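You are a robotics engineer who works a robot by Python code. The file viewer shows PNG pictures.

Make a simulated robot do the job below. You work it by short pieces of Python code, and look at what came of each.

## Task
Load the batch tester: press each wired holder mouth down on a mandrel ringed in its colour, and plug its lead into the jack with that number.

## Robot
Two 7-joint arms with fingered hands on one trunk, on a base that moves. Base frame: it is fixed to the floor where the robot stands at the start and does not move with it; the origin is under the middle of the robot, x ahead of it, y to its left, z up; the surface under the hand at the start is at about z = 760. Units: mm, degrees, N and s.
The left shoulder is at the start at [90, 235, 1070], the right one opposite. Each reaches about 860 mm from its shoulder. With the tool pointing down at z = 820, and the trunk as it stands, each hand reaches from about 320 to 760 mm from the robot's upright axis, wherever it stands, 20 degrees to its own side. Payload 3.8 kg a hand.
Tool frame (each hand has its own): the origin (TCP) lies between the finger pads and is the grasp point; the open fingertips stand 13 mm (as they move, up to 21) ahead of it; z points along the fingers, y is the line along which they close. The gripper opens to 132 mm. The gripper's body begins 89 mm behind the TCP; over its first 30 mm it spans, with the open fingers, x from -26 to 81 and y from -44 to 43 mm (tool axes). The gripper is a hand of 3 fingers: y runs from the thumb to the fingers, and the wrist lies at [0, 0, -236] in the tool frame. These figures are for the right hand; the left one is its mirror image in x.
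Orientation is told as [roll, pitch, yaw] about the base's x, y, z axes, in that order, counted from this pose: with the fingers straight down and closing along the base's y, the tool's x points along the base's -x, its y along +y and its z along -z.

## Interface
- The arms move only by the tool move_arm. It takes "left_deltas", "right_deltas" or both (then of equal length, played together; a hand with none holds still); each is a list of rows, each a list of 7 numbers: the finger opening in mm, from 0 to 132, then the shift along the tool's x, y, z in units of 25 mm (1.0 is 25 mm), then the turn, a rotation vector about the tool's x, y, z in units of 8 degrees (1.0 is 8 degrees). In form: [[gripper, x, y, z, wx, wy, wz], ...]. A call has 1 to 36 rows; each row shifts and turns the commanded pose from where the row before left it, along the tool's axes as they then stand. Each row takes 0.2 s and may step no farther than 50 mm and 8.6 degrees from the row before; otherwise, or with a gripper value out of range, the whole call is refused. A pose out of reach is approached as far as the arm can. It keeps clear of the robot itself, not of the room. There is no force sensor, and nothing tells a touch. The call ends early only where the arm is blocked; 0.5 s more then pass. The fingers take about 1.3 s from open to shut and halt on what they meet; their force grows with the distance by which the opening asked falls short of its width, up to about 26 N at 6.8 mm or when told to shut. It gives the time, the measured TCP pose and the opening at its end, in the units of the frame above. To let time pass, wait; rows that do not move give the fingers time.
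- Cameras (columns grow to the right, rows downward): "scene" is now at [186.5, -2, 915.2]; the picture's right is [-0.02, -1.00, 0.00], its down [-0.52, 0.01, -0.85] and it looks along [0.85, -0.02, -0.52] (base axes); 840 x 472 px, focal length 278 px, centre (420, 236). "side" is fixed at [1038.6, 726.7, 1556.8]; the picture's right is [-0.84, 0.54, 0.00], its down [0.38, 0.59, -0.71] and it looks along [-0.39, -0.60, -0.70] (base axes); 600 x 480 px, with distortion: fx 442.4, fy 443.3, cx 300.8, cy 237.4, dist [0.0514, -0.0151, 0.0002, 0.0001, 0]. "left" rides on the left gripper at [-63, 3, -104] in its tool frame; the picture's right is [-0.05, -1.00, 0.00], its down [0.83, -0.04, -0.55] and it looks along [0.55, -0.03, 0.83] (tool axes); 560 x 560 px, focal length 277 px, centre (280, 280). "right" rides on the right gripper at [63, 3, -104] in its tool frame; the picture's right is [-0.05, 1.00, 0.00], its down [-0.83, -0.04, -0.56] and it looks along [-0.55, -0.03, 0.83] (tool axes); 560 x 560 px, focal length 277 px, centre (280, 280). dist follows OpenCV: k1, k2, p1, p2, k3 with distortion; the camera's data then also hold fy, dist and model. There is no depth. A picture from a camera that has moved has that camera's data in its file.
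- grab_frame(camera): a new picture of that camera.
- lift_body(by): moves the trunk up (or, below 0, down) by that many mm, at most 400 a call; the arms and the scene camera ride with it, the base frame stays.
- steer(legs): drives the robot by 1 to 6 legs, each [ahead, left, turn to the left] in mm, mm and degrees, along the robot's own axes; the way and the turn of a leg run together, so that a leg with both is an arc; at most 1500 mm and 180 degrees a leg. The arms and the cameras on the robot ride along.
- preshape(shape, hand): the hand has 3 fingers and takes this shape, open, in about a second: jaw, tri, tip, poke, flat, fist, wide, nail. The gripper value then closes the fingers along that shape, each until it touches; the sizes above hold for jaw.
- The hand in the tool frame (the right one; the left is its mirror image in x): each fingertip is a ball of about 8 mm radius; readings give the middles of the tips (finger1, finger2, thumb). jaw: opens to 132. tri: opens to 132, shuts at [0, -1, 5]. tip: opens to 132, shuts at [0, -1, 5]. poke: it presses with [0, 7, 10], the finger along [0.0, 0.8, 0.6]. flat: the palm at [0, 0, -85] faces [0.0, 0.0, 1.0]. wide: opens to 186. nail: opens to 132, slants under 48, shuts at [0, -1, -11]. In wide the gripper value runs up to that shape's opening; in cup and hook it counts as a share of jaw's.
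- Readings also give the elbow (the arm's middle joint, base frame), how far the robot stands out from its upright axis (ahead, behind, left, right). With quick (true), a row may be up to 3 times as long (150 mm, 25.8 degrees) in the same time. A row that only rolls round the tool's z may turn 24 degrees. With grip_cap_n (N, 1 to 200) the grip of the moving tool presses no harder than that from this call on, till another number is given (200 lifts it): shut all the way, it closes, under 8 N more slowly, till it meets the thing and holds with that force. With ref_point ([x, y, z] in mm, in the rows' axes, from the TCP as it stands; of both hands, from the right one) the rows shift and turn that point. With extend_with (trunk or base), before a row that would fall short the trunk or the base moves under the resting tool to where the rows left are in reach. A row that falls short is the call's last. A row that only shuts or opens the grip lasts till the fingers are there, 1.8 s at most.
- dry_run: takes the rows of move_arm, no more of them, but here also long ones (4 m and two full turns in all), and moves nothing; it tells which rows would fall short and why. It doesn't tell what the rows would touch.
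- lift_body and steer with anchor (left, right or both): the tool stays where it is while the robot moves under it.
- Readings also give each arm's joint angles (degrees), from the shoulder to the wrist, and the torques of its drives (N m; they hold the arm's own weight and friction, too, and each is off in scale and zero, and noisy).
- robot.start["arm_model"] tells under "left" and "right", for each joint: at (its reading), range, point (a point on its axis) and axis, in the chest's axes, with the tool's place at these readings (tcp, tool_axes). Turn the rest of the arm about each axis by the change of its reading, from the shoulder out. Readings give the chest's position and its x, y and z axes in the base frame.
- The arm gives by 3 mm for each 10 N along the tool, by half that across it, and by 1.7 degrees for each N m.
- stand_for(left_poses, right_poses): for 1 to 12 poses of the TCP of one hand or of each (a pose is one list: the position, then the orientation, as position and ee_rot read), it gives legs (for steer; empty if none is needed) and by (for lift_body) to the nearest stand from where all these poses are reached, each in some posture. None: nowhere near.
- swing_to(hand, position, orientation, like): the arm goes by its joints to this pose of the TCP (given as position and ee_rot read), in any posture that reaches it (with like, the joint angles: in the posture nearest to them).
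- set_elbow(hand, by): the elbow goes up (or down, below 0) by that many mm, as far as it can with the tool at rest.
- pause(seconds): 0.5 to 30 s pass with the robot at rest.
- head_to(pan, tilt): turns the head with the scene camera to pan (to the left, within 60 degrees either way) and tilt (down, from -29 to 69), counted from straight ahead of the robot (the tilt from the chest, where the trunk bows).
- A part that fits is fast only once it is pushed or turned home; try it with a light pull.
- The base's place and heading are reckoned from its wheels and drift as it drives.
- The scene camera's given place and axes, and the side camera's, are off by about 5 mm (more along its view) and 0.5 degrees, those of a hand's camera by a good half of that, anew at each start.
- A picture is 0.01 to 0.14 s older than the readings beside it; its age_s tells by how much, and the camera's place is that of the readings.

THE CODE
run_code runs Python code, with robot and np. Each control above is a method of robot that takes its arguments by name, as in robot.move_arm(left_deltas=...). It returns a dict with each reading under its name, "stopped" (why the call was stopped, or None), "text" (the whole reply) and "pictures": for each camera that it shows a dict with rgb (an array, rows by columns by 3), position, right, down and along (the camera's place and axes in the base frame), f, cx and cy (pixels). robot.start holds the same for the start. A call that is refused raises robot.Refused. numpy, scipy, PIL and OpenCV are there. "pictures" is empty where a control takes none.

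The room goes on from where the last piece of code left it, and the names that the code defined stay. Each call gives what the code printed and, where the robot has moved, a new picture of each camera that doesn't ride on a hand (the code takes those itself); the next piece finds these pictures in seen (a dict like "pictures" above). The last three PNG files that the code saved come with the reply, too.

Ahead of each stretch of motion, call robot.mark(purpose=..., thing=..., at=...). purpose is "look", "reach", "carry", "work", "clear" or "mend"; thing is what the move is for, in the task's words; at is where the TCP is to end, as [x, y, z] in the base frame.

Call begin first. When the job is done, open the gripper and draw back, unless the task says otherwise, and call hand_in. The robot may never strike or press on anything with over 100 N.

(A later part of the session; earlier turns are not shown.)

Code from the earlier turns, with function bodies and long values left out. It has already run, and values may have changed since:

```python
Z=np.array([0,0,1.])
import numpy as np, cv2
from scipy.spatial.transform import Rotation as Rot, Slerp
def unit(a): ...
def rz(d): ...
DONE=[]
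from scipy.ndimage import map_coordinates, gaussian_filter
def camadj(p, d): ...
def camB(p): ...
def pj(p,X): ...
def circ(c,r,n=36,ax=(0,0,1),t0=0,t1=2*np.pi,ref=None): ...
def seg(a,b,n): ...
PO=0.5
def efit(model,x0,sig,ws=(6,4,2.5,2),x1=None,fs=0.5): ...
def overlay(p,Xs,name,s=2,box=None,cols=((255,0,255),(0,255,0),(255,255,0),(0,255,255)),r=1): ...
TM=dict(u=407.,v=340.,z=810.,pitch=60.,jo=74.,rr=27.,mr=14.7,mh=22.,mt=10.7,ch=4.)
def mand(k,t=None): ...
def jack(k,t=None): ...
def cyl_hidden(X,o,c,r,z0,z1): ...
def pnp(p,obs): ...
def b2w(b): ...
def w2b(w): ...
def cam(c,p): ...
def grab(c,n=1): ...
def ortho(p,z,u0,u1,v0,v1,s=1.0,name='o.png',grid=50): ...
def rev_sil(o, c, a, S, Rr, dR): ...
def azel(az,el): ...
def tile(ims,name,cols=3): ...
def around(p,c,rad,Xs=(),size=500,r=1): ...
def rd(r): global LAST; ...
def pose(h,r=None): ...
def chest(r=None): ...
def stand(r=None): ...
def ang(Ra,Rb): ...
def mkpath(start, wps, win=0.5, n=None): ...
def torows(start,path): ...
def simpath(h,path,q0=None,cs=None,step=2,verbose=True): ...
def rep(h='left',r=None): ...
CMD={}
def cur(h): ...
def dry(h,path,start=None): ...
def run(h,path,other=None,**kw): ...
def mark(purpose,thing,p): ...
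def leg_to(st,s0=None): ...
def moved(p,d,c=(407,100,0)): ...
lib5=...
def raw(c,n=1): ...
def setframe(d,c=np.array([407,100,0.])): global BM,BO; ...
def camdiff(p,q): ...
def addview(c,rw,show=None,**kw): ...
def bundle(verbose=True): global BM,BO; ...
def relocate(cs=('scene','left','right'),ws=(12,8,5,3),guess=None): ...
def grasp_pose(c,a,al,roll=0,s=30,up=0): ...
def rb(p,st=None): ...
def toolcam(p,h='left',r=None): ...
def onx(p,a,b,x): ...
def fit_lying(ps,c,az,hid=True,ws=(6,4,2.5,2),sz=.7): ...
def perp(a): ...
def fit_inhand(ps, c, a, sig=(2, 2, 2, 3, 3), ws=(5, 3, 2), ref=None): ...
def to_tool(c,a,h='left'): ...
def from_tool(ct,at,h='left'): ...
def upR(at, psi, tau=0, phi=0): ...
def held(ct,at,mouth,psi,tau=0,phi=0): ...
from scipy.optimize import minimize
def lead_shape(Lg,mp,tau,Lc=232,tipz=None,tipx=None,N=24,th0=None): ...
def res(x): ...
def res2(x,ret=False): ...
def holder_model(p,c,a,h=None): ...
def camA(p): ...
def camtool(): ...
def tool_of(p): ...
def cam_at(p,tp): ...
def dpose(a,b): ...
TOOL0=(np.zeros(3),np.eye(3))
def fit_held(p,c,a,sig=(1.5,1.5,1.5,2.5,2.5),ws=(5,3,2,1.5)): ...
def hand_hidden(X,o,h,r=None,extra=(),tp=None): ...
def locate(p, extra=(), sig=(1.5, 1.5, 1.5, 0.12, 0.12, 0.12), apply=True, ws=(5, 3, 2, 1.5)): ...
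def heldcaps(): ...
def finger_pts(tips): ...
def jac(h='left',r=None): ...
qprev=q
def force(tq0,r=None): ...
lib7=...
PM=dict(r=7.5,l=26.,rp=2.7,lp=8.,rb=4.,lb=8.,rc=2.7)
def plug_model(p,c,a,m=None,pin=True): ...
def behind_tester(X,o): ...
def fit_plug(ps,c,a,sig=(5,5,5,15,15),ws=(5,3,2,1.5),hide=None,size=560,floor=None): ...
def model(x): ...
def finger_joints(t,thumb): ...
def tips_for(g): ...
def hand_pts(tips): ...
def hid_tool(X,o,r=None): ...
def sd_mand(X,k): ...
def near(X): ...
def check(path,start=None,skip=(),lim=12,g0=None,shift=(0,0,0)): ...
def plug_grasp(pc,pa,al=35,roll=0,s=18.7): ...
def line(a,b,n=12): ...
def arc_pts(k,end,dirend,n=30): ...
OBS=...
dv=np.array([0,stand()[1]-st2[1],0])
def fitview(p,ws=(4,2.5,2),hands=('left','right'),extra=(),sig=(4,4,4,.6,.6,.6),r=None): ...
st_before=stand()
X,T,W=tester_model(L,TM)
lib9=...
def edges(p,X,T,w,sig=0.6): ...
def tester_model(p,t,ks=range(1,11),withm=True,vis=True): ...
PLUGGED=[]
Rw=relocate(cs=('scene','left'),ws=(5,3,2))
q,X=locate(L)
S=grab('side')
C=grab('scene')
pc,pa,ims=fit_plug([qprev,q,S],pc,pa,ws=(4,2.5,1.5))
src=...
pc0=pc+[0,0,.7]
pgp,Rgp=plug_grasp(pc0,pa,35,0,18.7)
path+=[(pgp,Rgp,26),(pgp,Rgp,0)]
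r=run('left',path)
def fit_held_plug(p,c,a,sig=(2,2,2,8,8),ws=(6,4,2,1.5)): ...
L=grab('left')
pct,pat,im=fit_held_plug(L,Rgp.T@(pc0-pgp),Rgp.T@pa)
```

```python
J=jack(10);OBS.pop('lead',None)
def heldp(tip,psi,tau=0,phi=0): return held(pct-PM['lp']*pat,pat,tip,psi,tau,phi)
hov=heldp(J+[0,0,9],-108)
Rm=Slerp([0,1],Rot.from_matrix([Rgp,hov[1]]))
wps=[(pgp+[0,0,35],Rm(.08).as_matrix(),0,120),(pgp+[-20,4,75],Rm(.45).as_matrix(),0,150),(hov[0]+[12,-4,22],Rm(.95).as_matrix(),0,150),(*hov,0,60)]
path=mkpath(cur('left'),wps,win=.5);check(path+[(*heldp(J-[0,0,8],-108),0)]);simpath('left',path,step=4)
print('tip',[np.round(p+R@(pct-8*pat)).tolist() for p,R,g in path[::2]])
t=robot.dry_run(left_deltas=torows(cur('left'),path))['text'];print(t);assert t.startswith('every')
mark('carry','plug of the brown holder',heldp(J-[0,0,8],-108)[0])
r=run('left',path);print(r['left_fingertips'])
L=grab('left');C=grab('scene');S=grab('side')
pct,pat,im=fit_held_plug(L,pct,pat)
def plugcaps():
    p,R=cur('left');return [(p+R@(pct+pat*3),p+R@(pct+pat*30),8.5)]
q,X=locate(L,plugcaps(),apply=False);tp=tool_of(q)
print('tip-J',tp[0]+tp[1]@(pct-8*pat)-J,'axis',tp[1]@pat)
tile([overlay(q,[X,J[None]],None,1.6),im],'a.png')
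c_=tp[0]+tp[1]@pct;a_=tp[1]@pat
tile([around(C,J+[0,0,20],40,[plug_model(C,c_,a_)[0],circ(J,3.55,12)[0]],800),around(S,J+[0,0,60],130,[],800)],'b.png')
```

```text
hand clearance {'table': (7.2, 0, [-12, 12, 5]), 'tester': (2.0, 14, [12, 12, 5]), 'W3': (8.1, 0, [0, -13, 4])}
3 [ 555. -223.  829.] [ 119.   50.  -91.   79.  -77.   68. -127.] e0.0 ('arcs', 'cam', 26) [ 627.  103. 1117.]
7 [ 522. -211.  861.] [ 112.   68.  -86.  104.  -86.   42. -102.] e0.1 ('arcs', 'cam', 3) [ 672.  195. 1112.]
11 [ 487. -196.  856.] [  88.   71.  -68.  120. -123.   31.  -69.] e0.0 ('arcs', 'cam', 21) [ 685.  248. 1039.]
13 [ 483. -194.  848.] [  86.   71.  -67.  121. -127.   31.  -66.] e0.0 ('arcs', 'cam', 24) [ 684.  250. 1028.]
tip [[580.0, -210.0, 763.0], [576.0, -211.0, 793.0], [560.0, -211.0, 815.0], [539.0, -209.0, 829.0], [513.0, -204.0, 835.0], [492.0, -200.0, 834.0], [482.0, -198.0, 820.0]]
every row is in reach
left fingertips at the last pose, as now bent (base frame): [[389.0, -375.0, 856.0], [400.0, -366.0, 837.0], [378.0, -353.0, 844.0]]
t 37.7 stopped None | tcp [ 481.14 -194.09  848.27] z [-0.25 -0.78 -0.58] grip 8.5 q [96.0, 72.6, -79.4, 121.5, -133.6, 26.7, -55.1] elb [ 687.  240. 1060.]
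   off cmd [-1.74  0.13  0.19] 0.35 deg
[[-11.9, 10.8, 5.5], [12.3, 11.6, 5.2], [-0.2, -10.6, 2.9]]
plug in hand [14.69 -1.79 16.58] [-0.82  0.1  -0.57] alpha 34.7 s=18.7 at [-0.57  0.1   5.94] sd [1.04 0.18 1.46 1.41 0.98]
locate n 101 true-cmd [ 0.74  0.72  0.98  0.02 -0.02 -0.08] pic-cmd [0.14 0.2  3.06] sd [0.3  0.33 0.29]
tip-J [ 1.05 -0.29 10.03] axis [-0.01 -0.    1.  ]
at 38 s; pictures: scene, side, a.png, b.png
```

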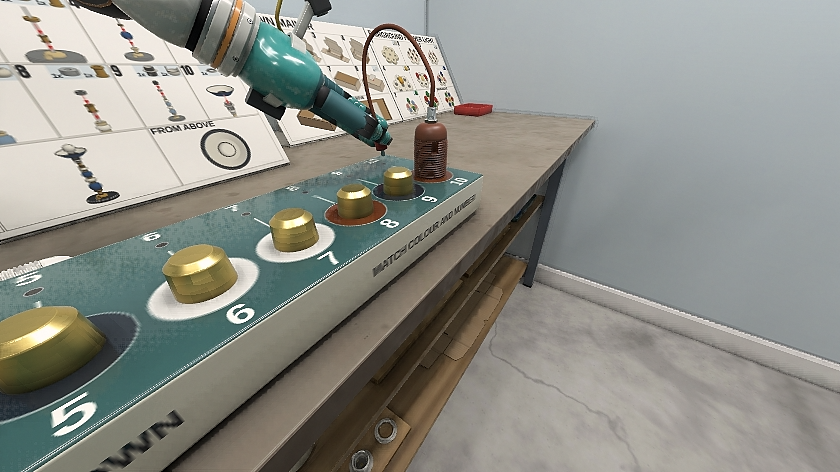

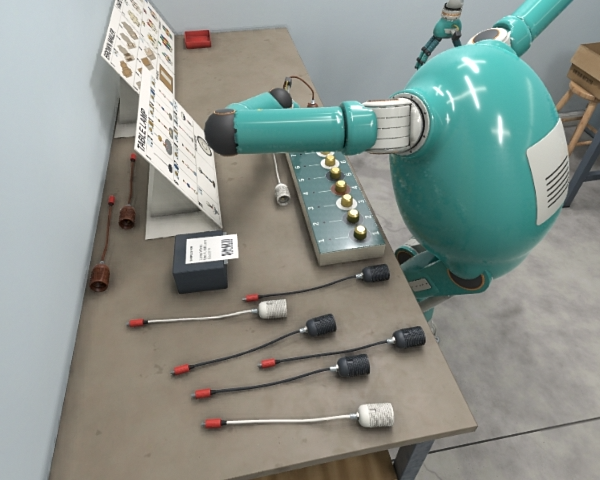

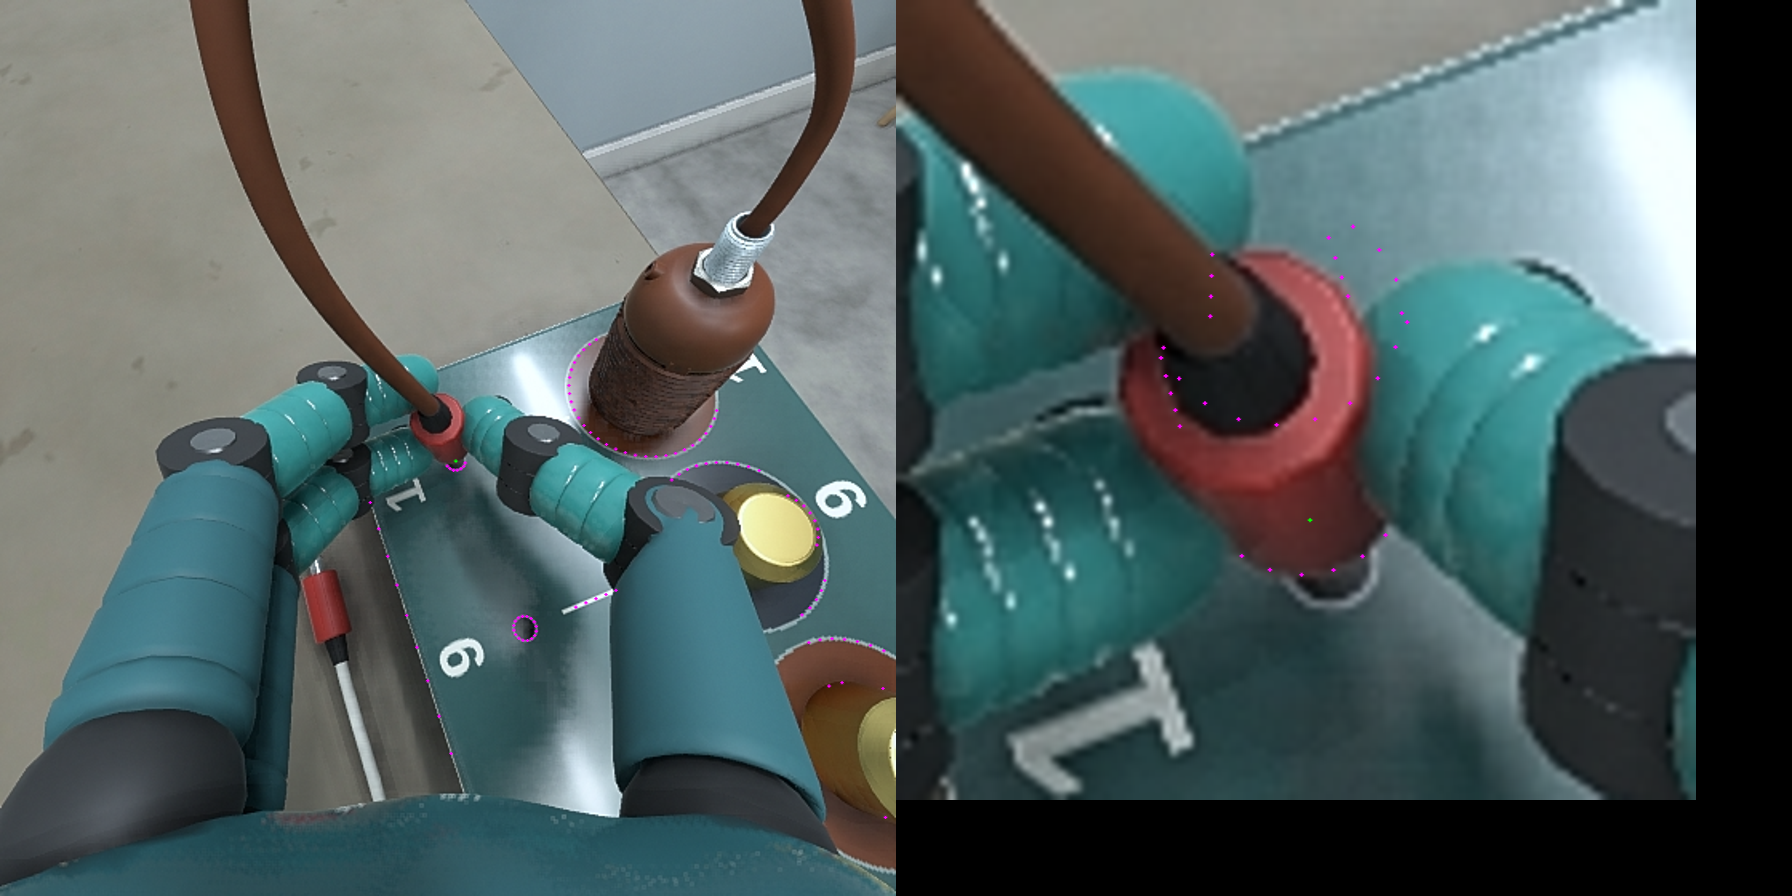

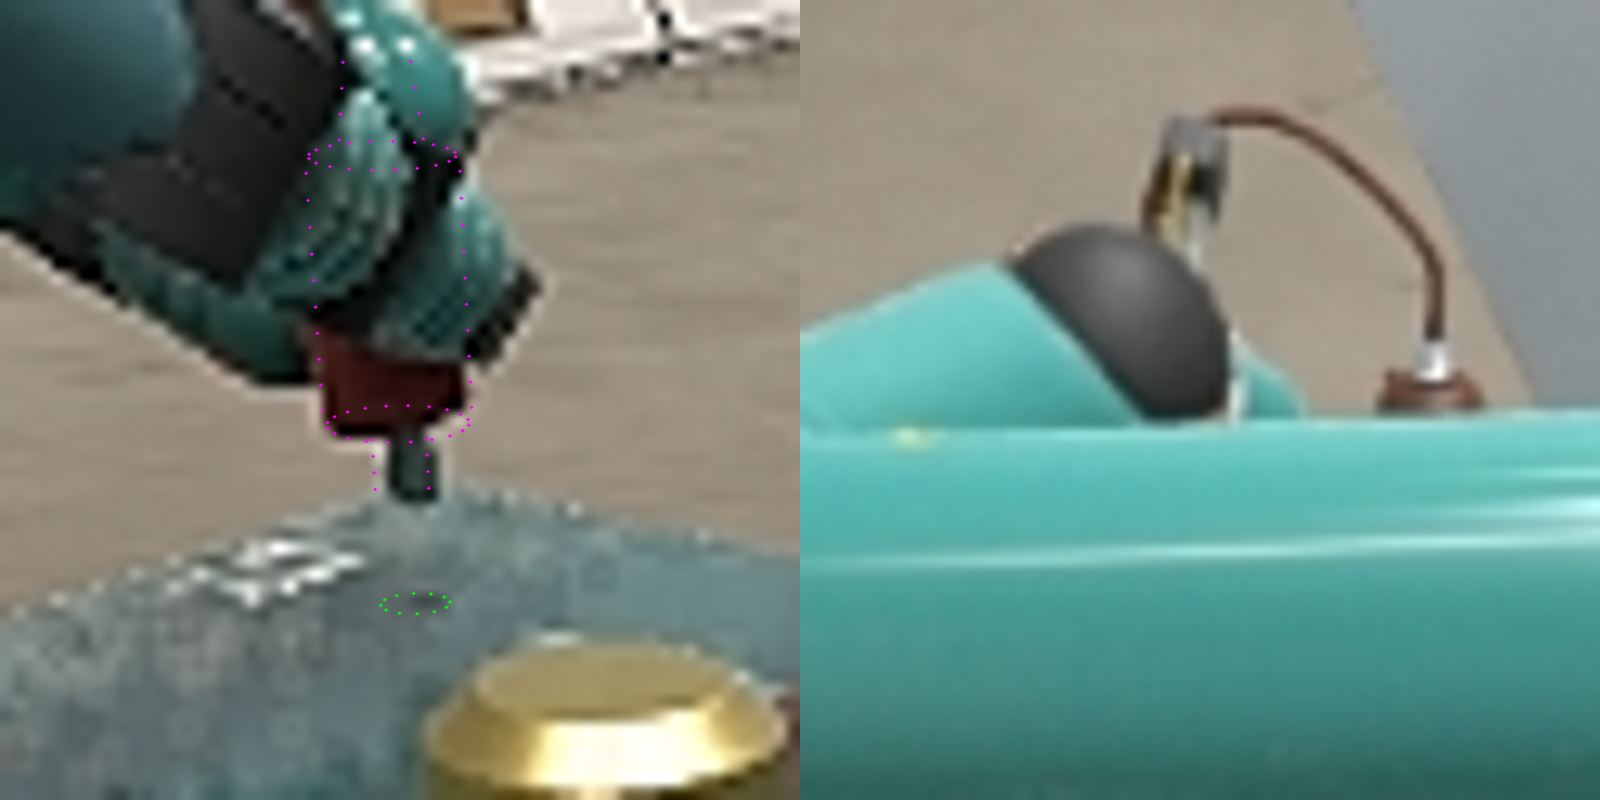

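```python
lib10=r'''
def redcam(p):
    q={k:v for k,v in p.items() if not k.startswith('sm')};f=p['rgb'].astype(float)
    red=np.clip(((f[...,0]-f[...,1])/(f[...,0]+f[...,1]+12)-.02)/.4,0,1)
    red=red*np.clip((f[...,0]-f[...,1])/25,0,1)
    q['red']=gaussian_filter(red,.5);return q
def red_score(p,c,a,hide=None):
    X,T,W=plug_model(p,c,a);n=60;X,T,W=X[:n],T[:n],W[:n].copy();W[W<.5]=0
    if hide is not None: W=W*~hide(X)
    x=pj(p,X);t=pj(p,X+.2*T)-x;t/=np.linalg.norm(t,axis=1,keepdims=True)+1e-9;nn=np.stack([-t[:,1],t[:,0]],1)
    m=pj(p,c+13*a);nn*=np.sign(((x-m)*nn).sum(1))[:,None]
    s=lambda Q:map_coordinates(p['red'],[Q[:,1]-.5,Q[:,0]-.5],order=1,mode='nearest')
    return float(((s(x-1.2*nn)-s(x+1.2*nn))*W).sum())
def fit_held_plug(p,c,a,C=None,tp=None,sig=(2,2,2,12,12),multi=True):
    p=redcam(cam_at(p,TOOL0));e1,e2=perp(a);edges(p,*circ(c,5,2),2);hide=lambda X:hid_tool(X-unit(X.mean(0)-p['position'])*3,p['position'])
    def ca(x):
        a2=unit(a+np.radians(x[3])*e1+np.radians(x[4])*e2);return c+13*a+x[:3]-13*a2,a2
    views=[p]
    if C is not None:
        Ct={k:v for k,v in C.items() if not k.startswith('sm')};Ct['position']=tp[1].T@(C['position']-tp[0])
        for k in ('right','down','along'): Ct[k]=tp[1].T@C[k]
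        edges(Ct,*circ(c,5,2),2);views.append(Ct)
    def model(x):
        return [(v,*(lambda X,T,W:(X,T,W*k))(*plug_model(v,*ca(x)))) for v,k in zip(vs,ks)]
    x=np.zeros(5)
    if multi:
        rng=np.random.default_rng(0);best=[]
        for i in range(500):
            y=rng.normal(size=5)*[1.2,1.2,1.2,9,9]*(i>0);best.append((red_score(p,*ca(y))-.3*((y/sig)**2).sum(),y))
        best.sort(key=lambda b:-b[0])
        f=lambda y:-(red_score(p,*ca(y*[1,1,1,4,4]))-.3*((y*[1,1,1,4,4]/sig)**2).sum())
        rs=[minimize(f,y/[1,1,1,4,4],method='Nelder-Mead',options=dict(maxfev=300,initial_simplex=y/[1,1,1,4,4]+np.r_[np.zeros((1,5)),np.eye(5)*.6])) for s_,y in best[:3]]
        x=min(rs,key=lambda r:r.fun).x*[1,1,1,4,4]
    vs=views;c1,a1=ca(x);ks=[~hide(plug_model(p,c1,a1)[0])]+[~hid_tool(plug_model(v,c1,a1)[0],v['position']) for v in views[1:]]
    x,sd=efit(model,np.zeros(5),sig,(2,1.5,1.2),x)
    c2,a2=ca(x);print('plug in hand',c2,a2,'alpha %.1f'%np.degrees(np.arcsin(-a2[2])),'s=18.7 at',c2+18.7*a2,'sd',sd)
    return c2,a2,[around(v,c2+10*a2,26,[X[W>0],(c2-PM['lp']*a2)[None]],800,r=1.5) for v,X,T,W in model(x)]
def scene_now():
    C=grab('scene',2);return fitview(C,ws=(2.5,1.5),sig=(1.5,1.5,1.5,.15,.15,.15))[0]
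'''
open('lib10.py','w').write(lib10);exec(lib10)
L2=grab('left');print('change between pictures',np.abs(L2['rgb'][230:300,250:300].astype(int)-L['rgb'][230:300,250:300]).mean())
c1,a1,ims=fit_held_plug(L,pct,pat)
Cq=scene_now()
c2,a2,ims2=fit_held_plug(L,c1,a1,Cq,tp,multi=False)
for c_,a_ in ((c1,a1),(c2,a2)): print('tip-J',tp[0]+tp[1]@(c_-8*a_)-J,'axis',tp[1]@a_)
tile(ims+ims2+[around(Cq,J+[0,0,14],26,[circ(J,3.55,12)[0]],800)],'a.png',2)
```

```text
change between pictures 2.891047619047619
plug in hand [12.04  0.19 17.7 ] [-0.65  0.11 -0.76] alpha 49.1 s=18.7 at [-0.05  2.22  3.58] sd [0.75 0.26 1.06 1.5  1.28]
plug in hand [13.72 -1.58 16.15] [-0.71  0.17 -0.68] alpha 43.2 s=18.7 at [0.48 1.67 3.35] sd [0.22 0.21 0.34 0.8  1.04]
tip-J [ 0.92 -5.05 12.  ] axis [0.09 0.22 0.97]
tip-J [ 0.03 -1.44 11.19] axis [0.12 0.11 0.99]
at 38 s; pictures: a.png
```

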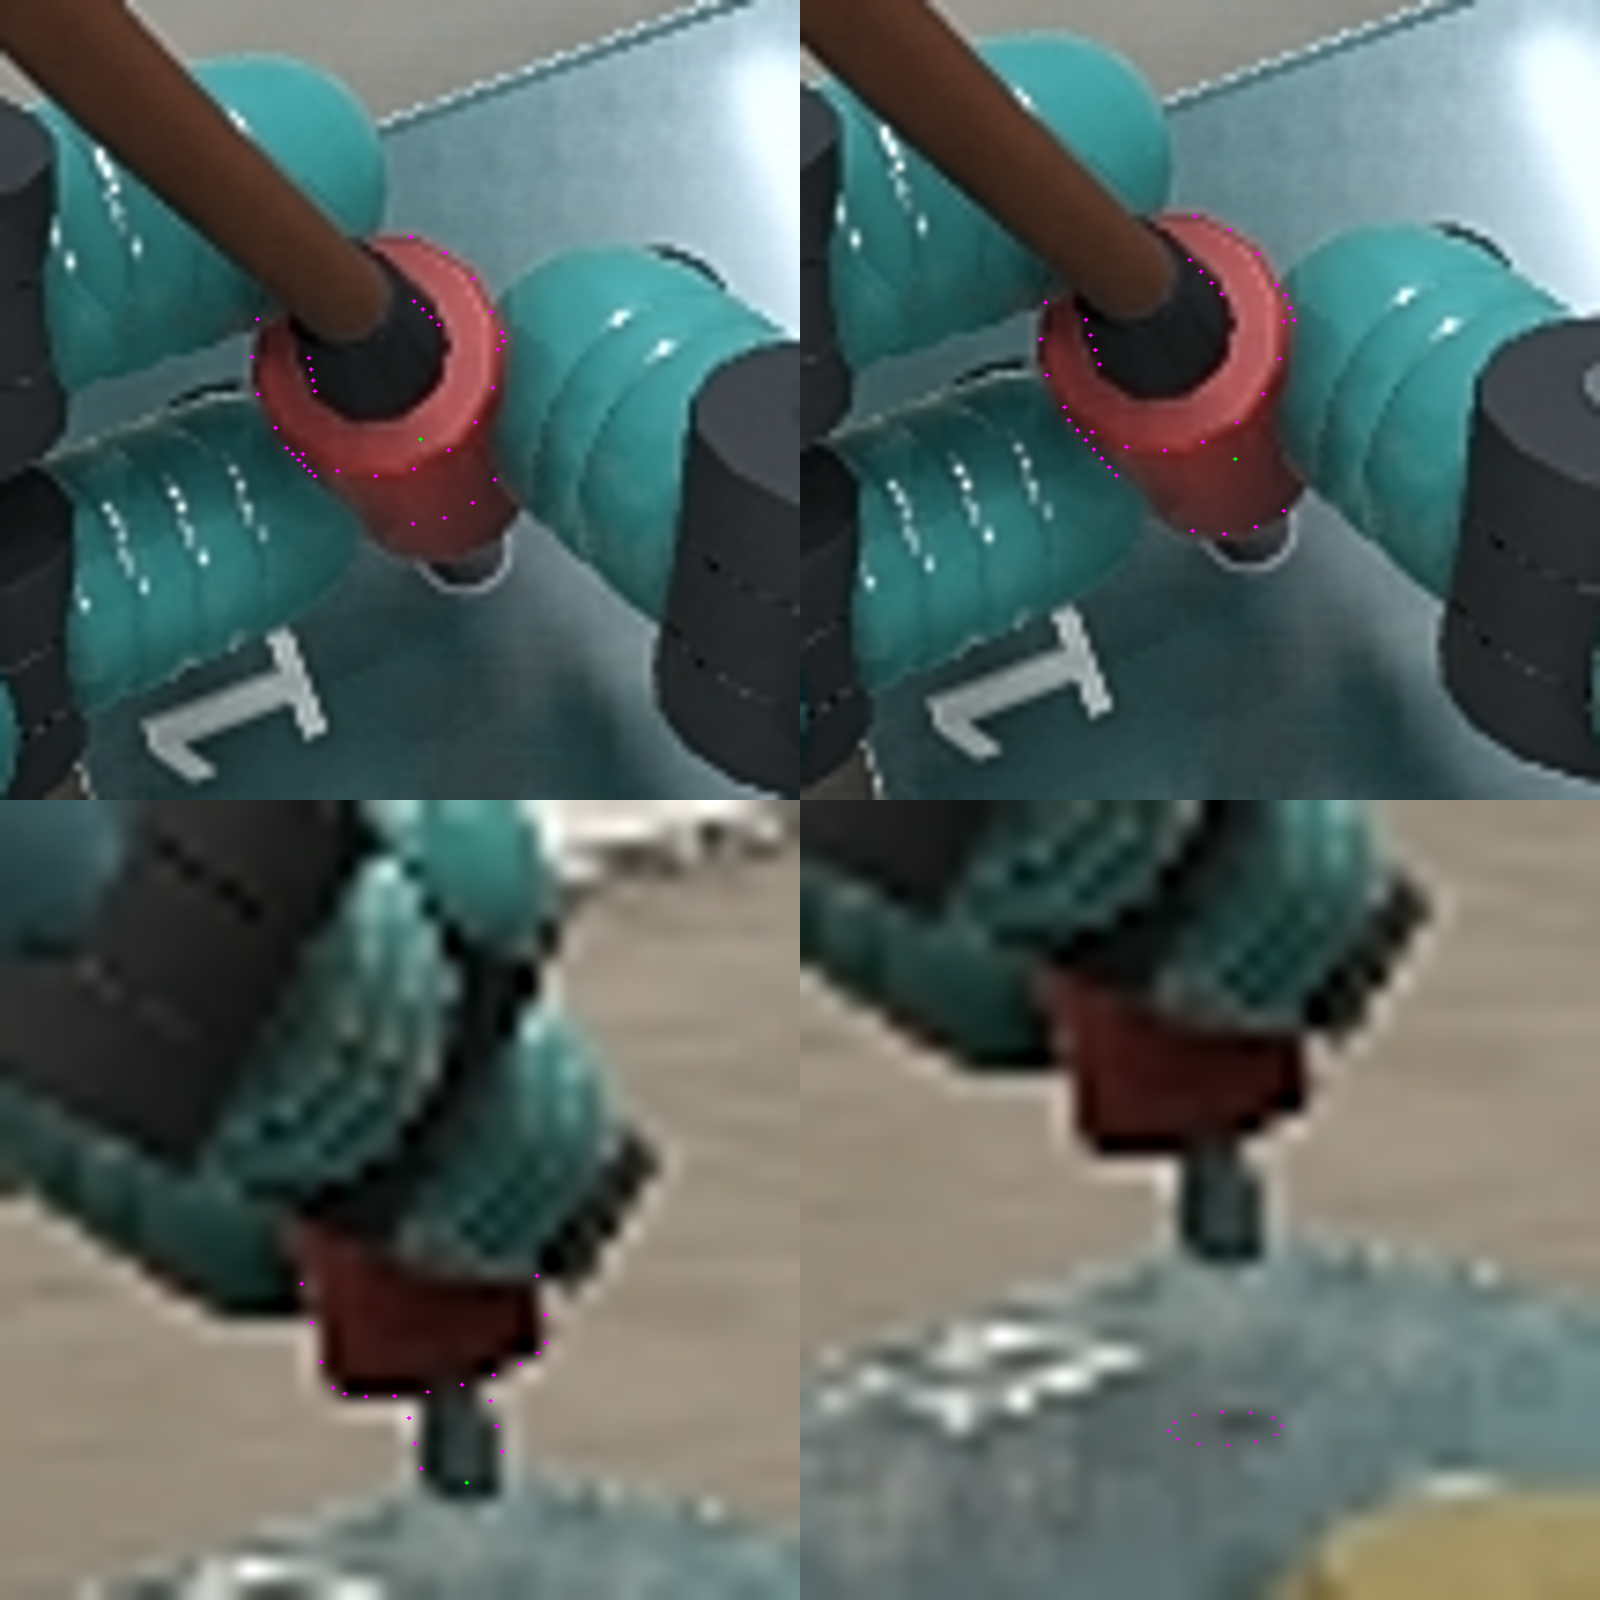

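```python
PM.update(rp=2.5,lp=8.4);pct,pat=c2,a2;CMD['left']=tp
def plumb(tip):
    # smallest turn from the present pose that stands the plug upright, pin tip at tip
    p,R=cur('left');a=R@pat;ax=np.cross(a,Z);R2=Rot.from_rotvec(ax/max(1e-9,np.linalg.norm(ax))*np.arccos(min(1,a[2]))).as_matrix()@R
    return np.array(tip,float)-R2@(pct-PM['lp']*pat),R2
def look_plug(multi=False):
    global pct,pat,L,q,Cq,tp
    L=grab('left');Cq=scene_now();q,X=locate(L,plugcaps(),apply=False);tp=tool_of(q)
    pct,pat,ims=fit_held_plug(L,pct,pat,Cq,tp,multi=multi)
    print('tip-J',tp[0]+tp[1]@(pct-PM['lp']*pat)-J,'axis',tp[1]@pat);tile(ims,'a.png')
hov=plumb(J+[0,0,3])
path=mkpath(cur('left'),[(*hov,0,20,20)],win=.3);check(path+[(*plumb(J-[0,0,8.4]),0)])
r=run('left',path);print(r['left_fingertips']);tq0=np.array(r['left_joint torques'])
look_plug()
```

```text
hand clearance {'tester': (2.8, 4, [12, 13, 5])}
t 38.8 stopped None | tcp [ 478.23 -195.73  840.77] z [-0.18 -0.71 -0.68] grip 8.5 q [102.7, 69.1, -83.0, 120.8, -127.2, 36.5, -59.4] elb [ 681.  214. 1074.]
   off cmd [-1.98 -0.38 -1.07] 0.16 deg
[[-11.9, 10.8, 5.5], [12.3, 11.6, 5.2], [-0.2, -10.6, 2.9]]
locate n 102 true-cmd [-0.1  -0.66  0.3   0.02 -0.02 -0.09] pic-cmd [ 0.06 -0.88 -1.54] sd [0.31 0.33 0.29]
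plug in hand [14.24 -1.86 16.32] [-0.71  0.19 -0.67] alpha 42.4 s=18.7 at [0.88 1.63 3.7 ] sd [0.23 0.17 0.35 0.7  0.84]
tip-J [-0.25 -0.23  2.77] axis [ 0.01 -0.02  1.  ]
at 39 s; pictures: scene, side, a.png
```

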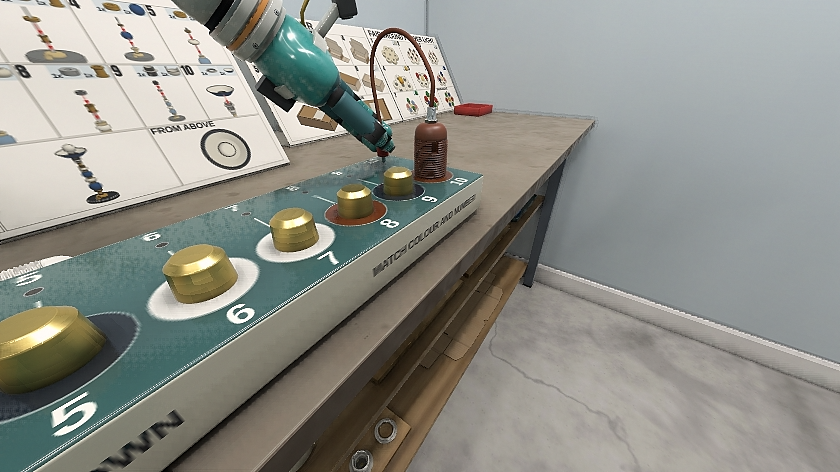

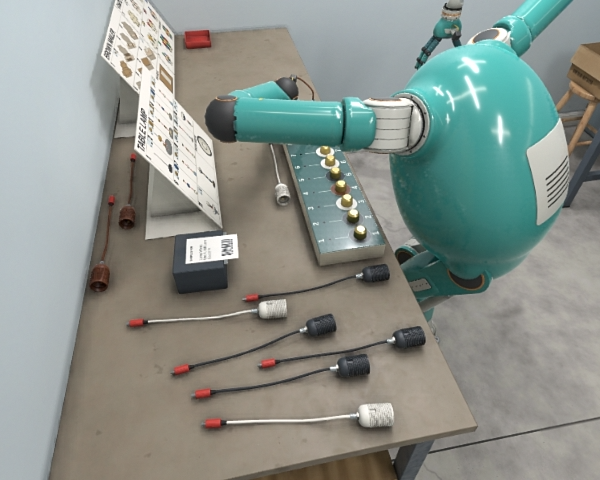

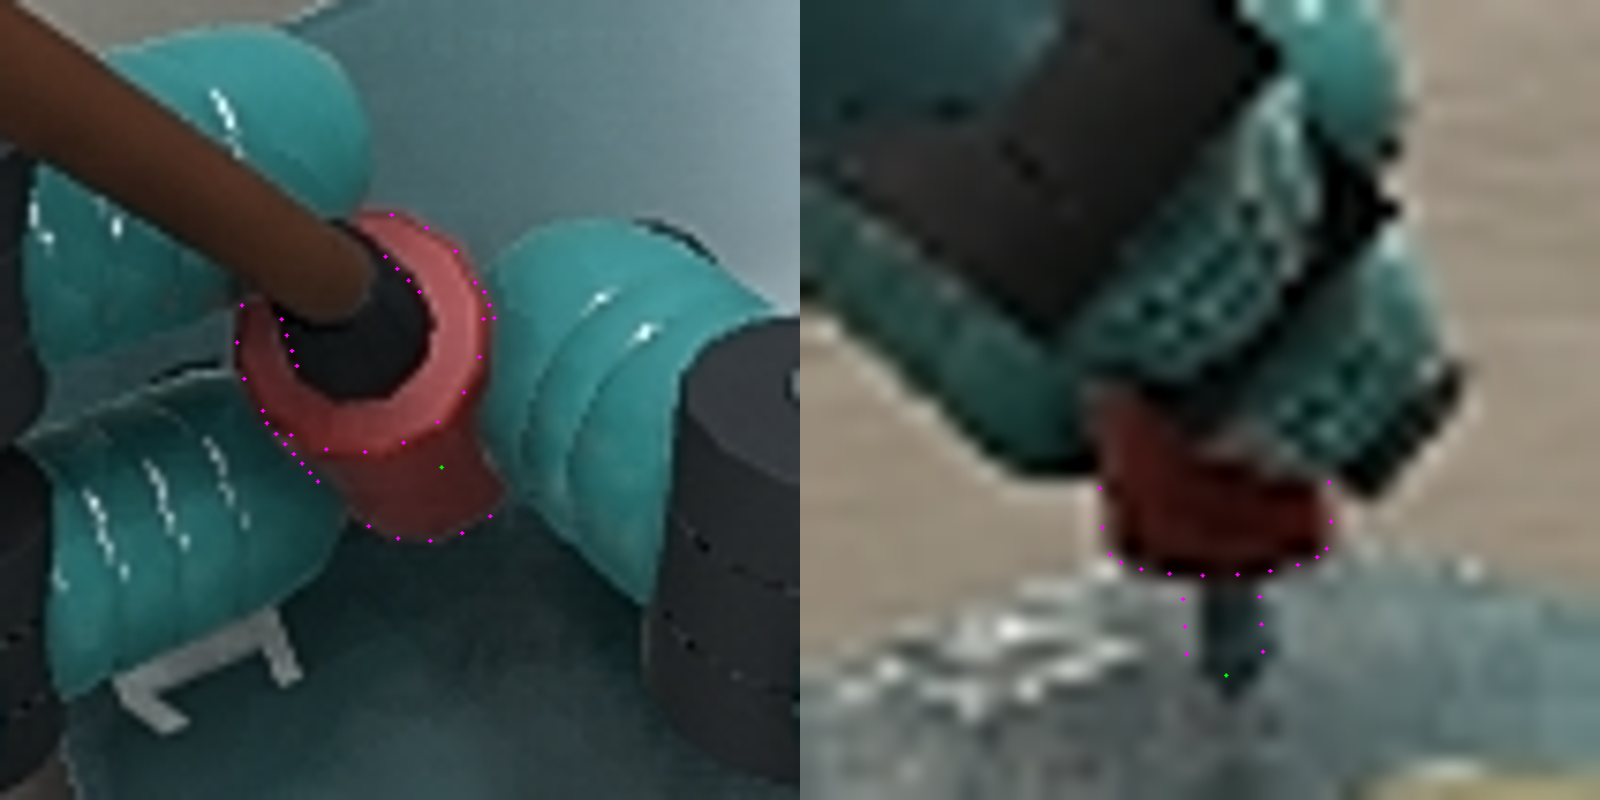

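```python
CMD['left']=tp
path=mkpath(cur('left'),[(*plumb(J+[0,0,1]),0,10,10),(*plumb(J-[0,0,PM['lp']+3.5]),0,14)],win=.25);path+=[path[-1]]
mark('work','plug of the brown holder',path[-1][0])
r=run('left',path);print(r['left_fingertips'],'force',force(tq0))
sv=CMD['left'];CMD['left']=(pose('left')[0]*[0,0,1]+sv[0]*[1,1,0],sv[1]);look_plug(True);CMD['left']=sv
```

```text
t 40.5 stopped None | tcp [ 477.26 -195.99  830.67] z [-0.17 -0.72 -0.67] grip 8.5 q [100.1, 68.7, -82.3, 120.9, -131.5, 36.3, -57.8] elb [ 682.  214. 1065.]
   off cmd [-2.87 -0.68  3.25] 0.28 deg
[[-11.9, 10.8, 5.5], [12.3, 11.6, 5.2], [-0.2, -10.6, 2.9]] force [ 0.7  -1.04  7.3 ]
locate n 104 true-cmd [-0.25 -0.08  2.2   0.03 -0.02 -0.01] pic-cmd [-0.7   0.08  0.8 ] sd [0.28 0.3  0.26]
plug in hand [13.59 -0.04 18.18] [-0.67  0.13 -0.73] alpha 47.1 s=18.7 at [1.07 2.34 4.49] sd [0.27 0.35 0.48 1.28 1.64]
tip-J [ 1.03 -3.25 -6.88] axis [-0.03  0.09  1.  ]
at 41 s; pictures: scene, side, a.png
```

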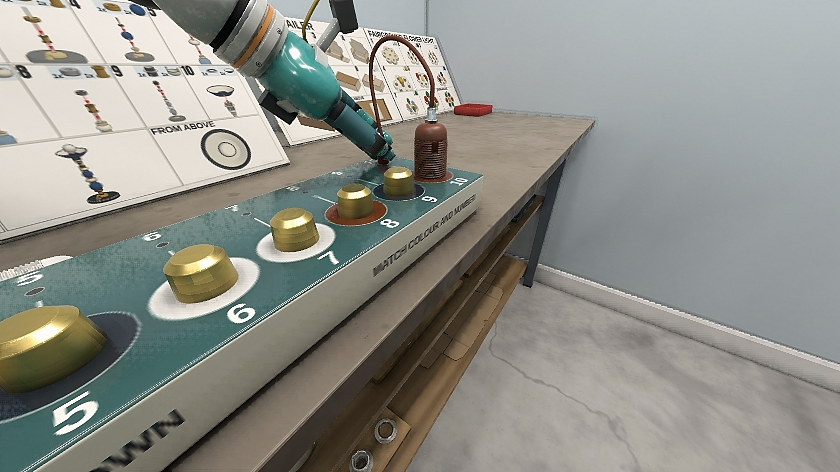

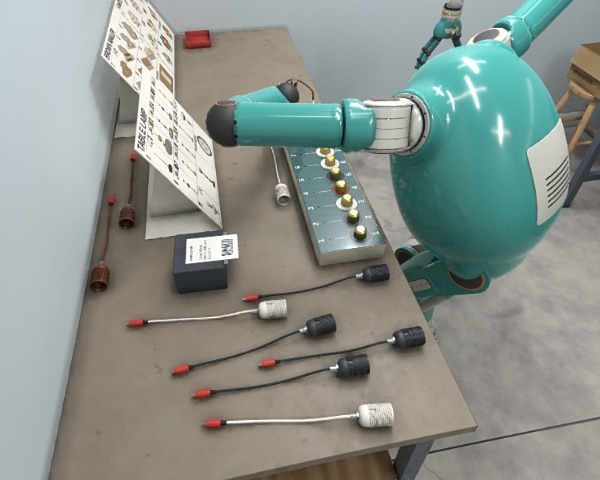

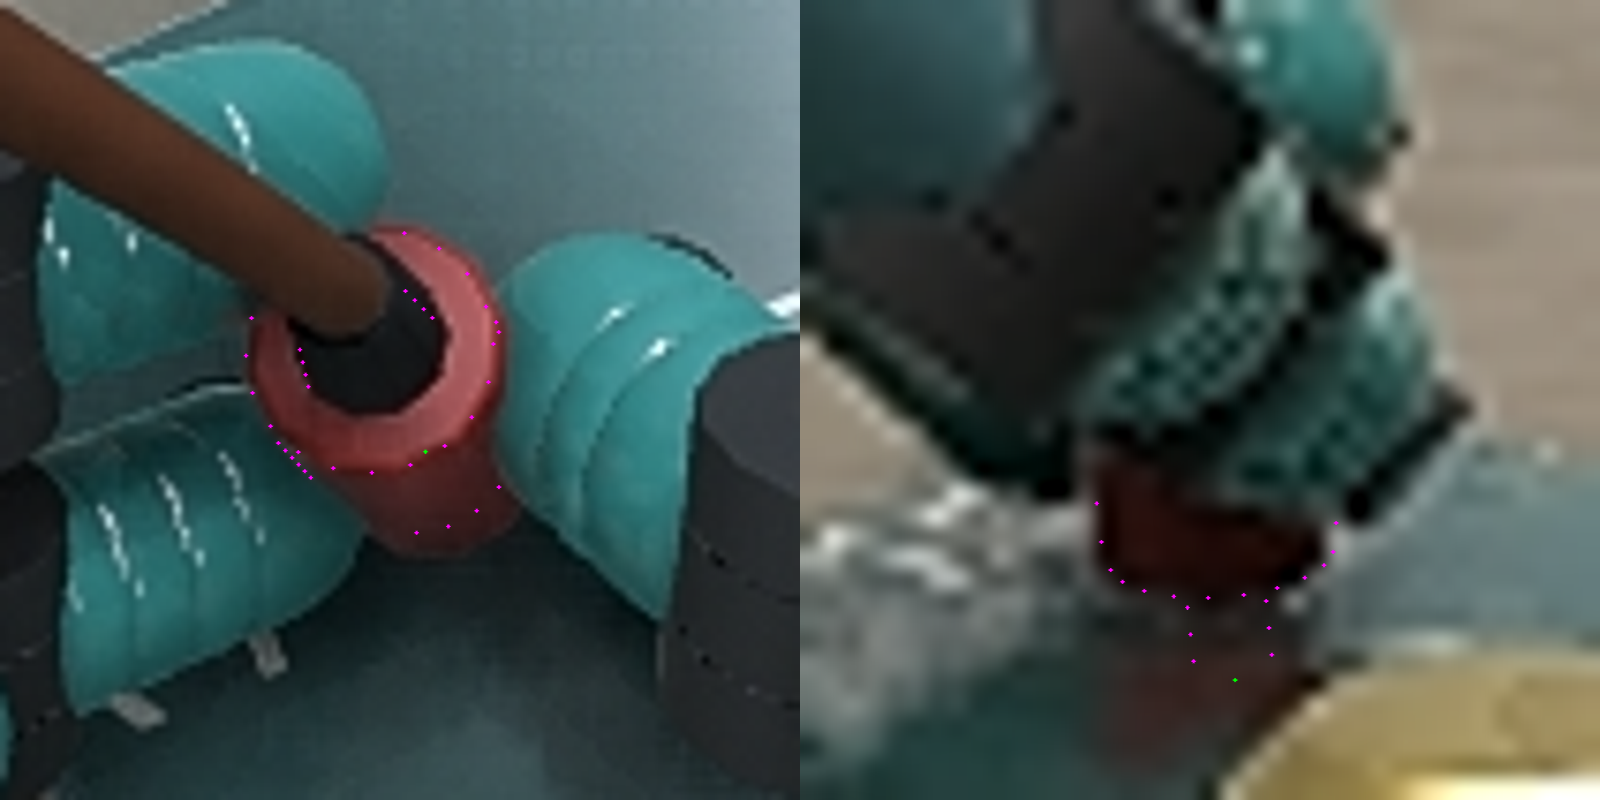

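```python
src=lib10[:lib10.index('def red_score')].replace('-.02)/.4','-.03)/.2');exec(src)
pct,pat=np.array([14.24,-1.86,16.32]),unit([-.715,.19,-.674])
tp1=tp;L1=L;C1=Cq
pA,aA,imsA=fit_held_plug(L1,pct,pat,C1,tp1,multi=False);print('tip-J',tp1[0]+tp1[1]@(pA-PM['lp']*aA)-J,tp1[0])
p_,R_c=cur('left')
path=[(p_-[0,0,2],R_c,0),(p_-[0,0,4],R_c,0),(p_-[0,0,4],R_c,0)]
r=run('left',path);print(r['left_fingertips'],'force',force(tq0))
sv=CMD['left'];CMD['left']=tp1;look_plug();CMD['left']=sv;print(tp[0])
tile([around(c,J+[0,0,8],20,[circ(J,7.4,16)[0]],700) for c in (C1,Cq)],'b.png')
```

```text
plug in hand [14.27 -2.09 16.53] [-0.71  0.21 -0.67] alpha 42.2 s=18.7 at [0.98 1.79 3.96] sd [0.25 0.17 0.38 0.78 0.87]
tip-J [-0.63 -0.04 -6.66] [ 479.88 -195.39  832.87]
t 41.2 stopped None | tcp [ 477.86 -194.48  829.77] z [-0.17 -0.72 -0.67] grip 8.6 q [99.7, 68.5, -82.2, 120.8, -132.1, 36.2, -57.7] elb [ 680.  215. 1063.]
   off cmd [-2.27  0.83  6.35] 0.38 deg
[[-11.9, 10.8, 5.5], [12.3, 11.6, 5.2], [-0.2, -10.6, 2.9]] force [ 1.24 -0.48 11.04]
locate n 99 true-cmd [-0.06 -0.22 -1.97 -0.02 -0.06 -0.03] pic-cmd [ 0.7  -0.11 -2.31] sd [0.28 0.3  0.26]
plug in hand [14.5  -1.95 16.57] [-0.71  0.21 -0.67] alpha 42.2 s=18.7 at [1.19 1.88 4.  ] sd [0.23 0.18 0.35 0.73 0.92]
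tip-J [-0.44 -0.22 -8.8 ] axis [ 0.02 -0.01  1.  ]
[ 479.82 -195.61  830.9 ]
at 41 s; pictures: scene, side, a.png, b.png
```

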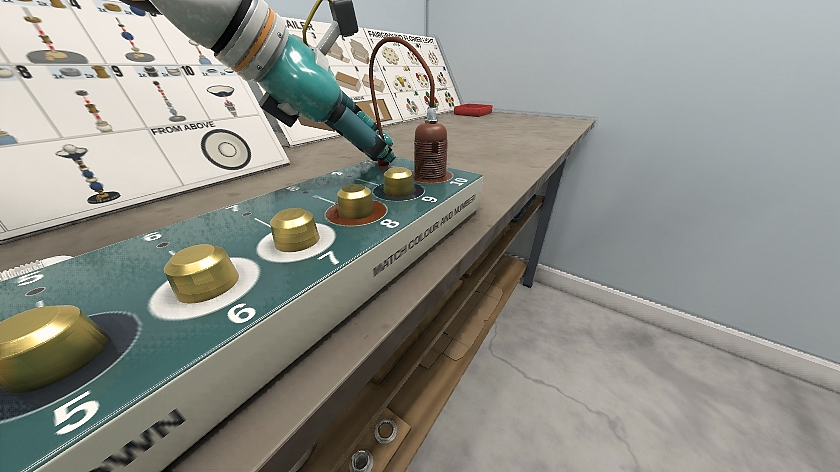

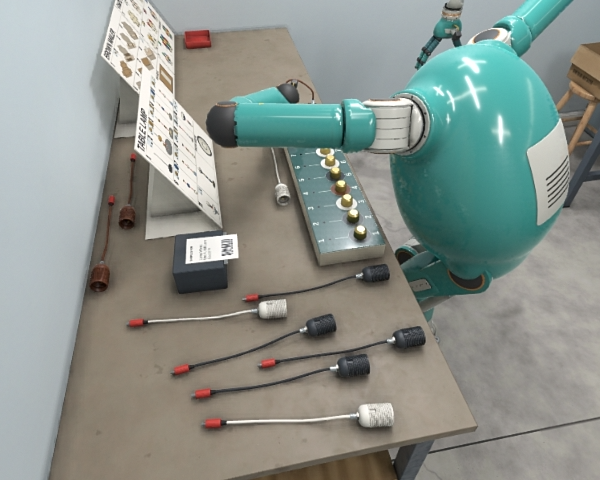

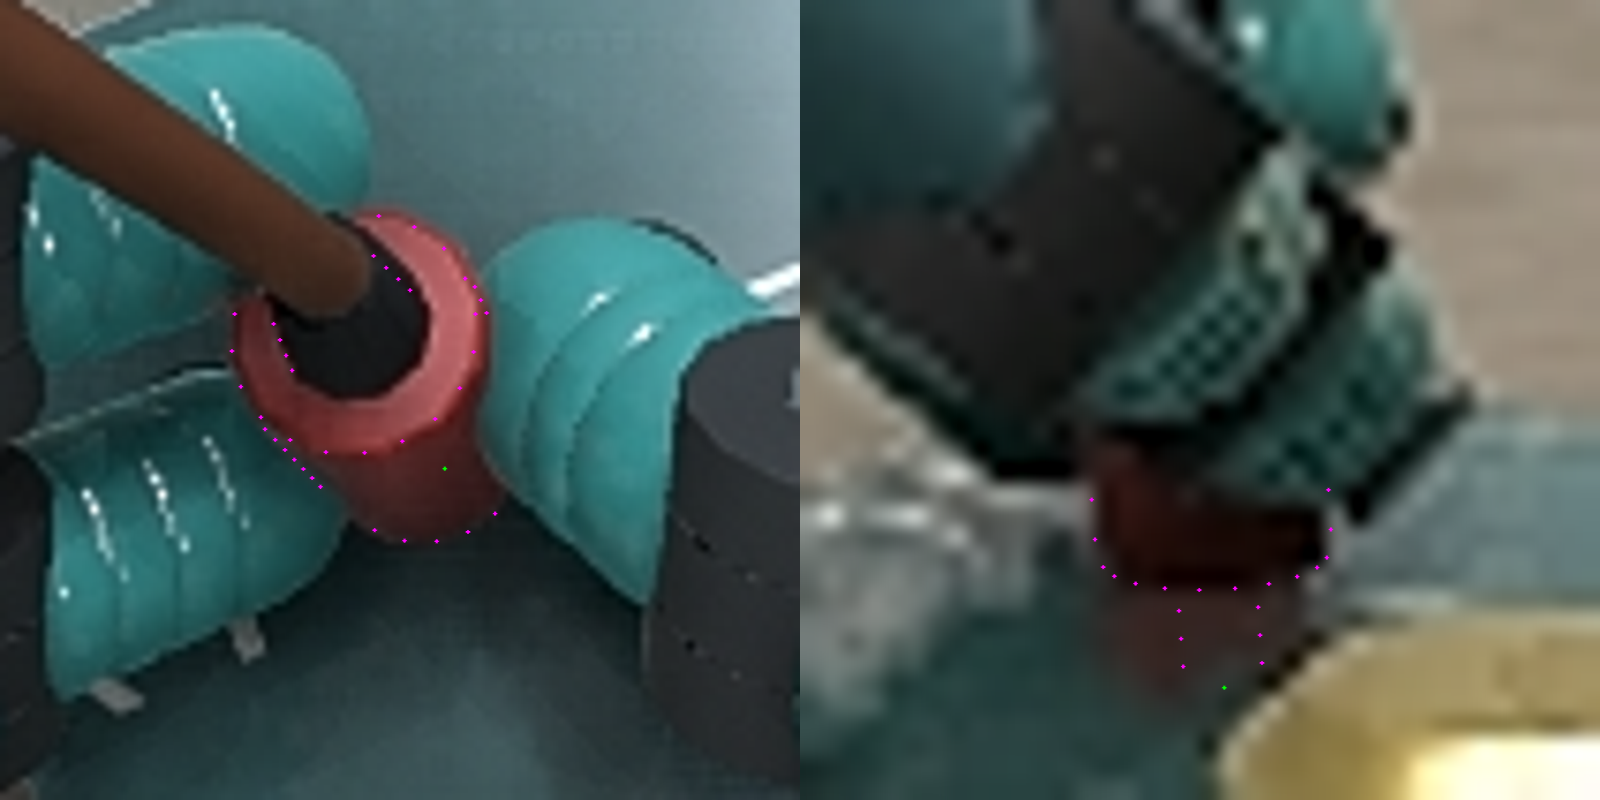

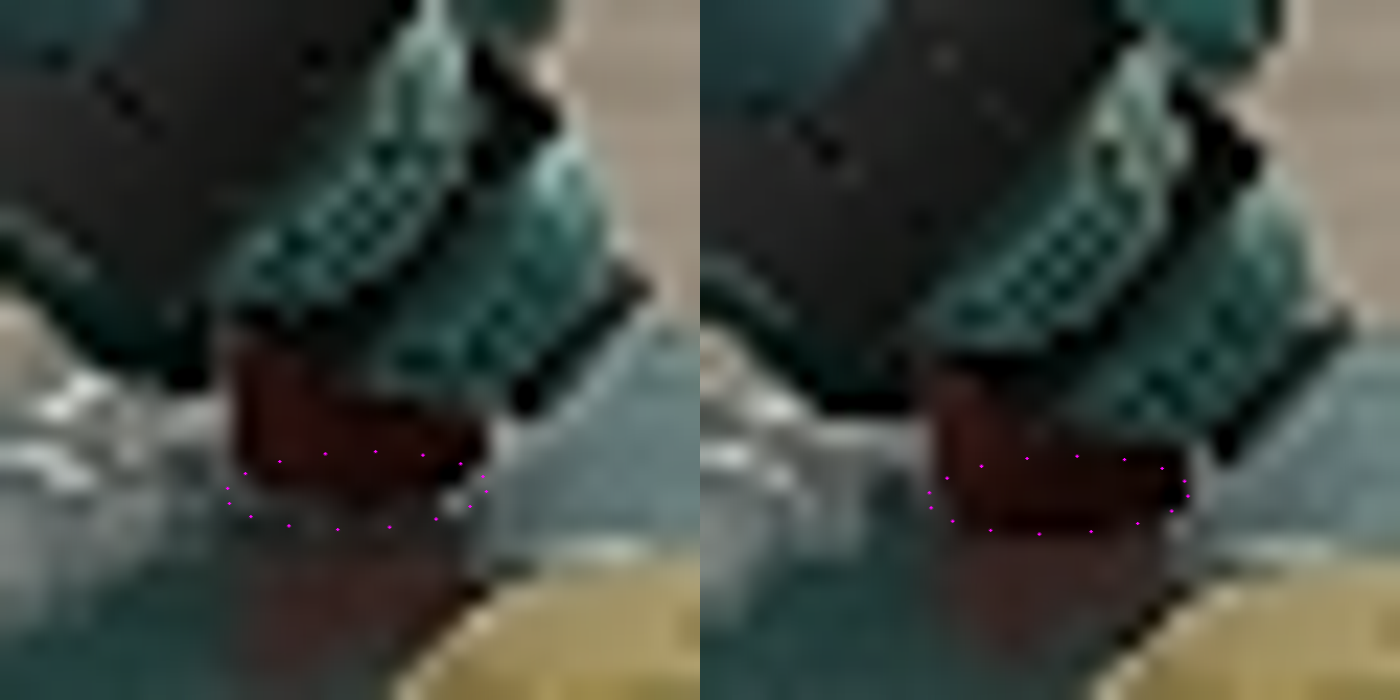

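```python
def seat(k,ps,size=800):
    c0=mand(k)
    for p in ps: edges(p,*circ(c0,5,2),2)
    ks=[~hand_hidden(holder_model(p,c0,Z)[0],p['position'],'left',tp=tp) for p in ps]
    def model(x):
        out=[]
        for p,kk in zip(ps,ks):
            X,T,W=holder_model(p,c0+x,Z);out.append((p,X,T,W*kk))
        return out
    x,sd=efit(model,[0,0,1],[.5,.5,3],(3,2,1.5));print('seat',k,x,sd)
    return [around(p,c0+[0,0,32],48,[X[W>0],circ(c0,18.9,30)[0]],size) for p,X,T,W in model(x)]
ims=seat(10,[q,Cq]);seat(10,[q]);seat(10,[Cq]);tile(ims,'a.png')
C4=grab('scene',6);tile([around(dict(Cq,rgb=C4['rgb']),mand(10)+[0,0,8],32,[],900),around(q,mand(10)+[0,0,4],30,[],900)],'b.png')
```

```text
seat 10 [ 0.78 -0.42  2.41] [0.1  0.08 0.21]
seat 10 [ 0.9  -0.32  2.6 ] [0.19 0.12 0.4 ]
seat 10 [ 0.23 -0.03  2.86] [0.3  0.42 0.35]
at 41 s; pictures: a.png, b.png
```

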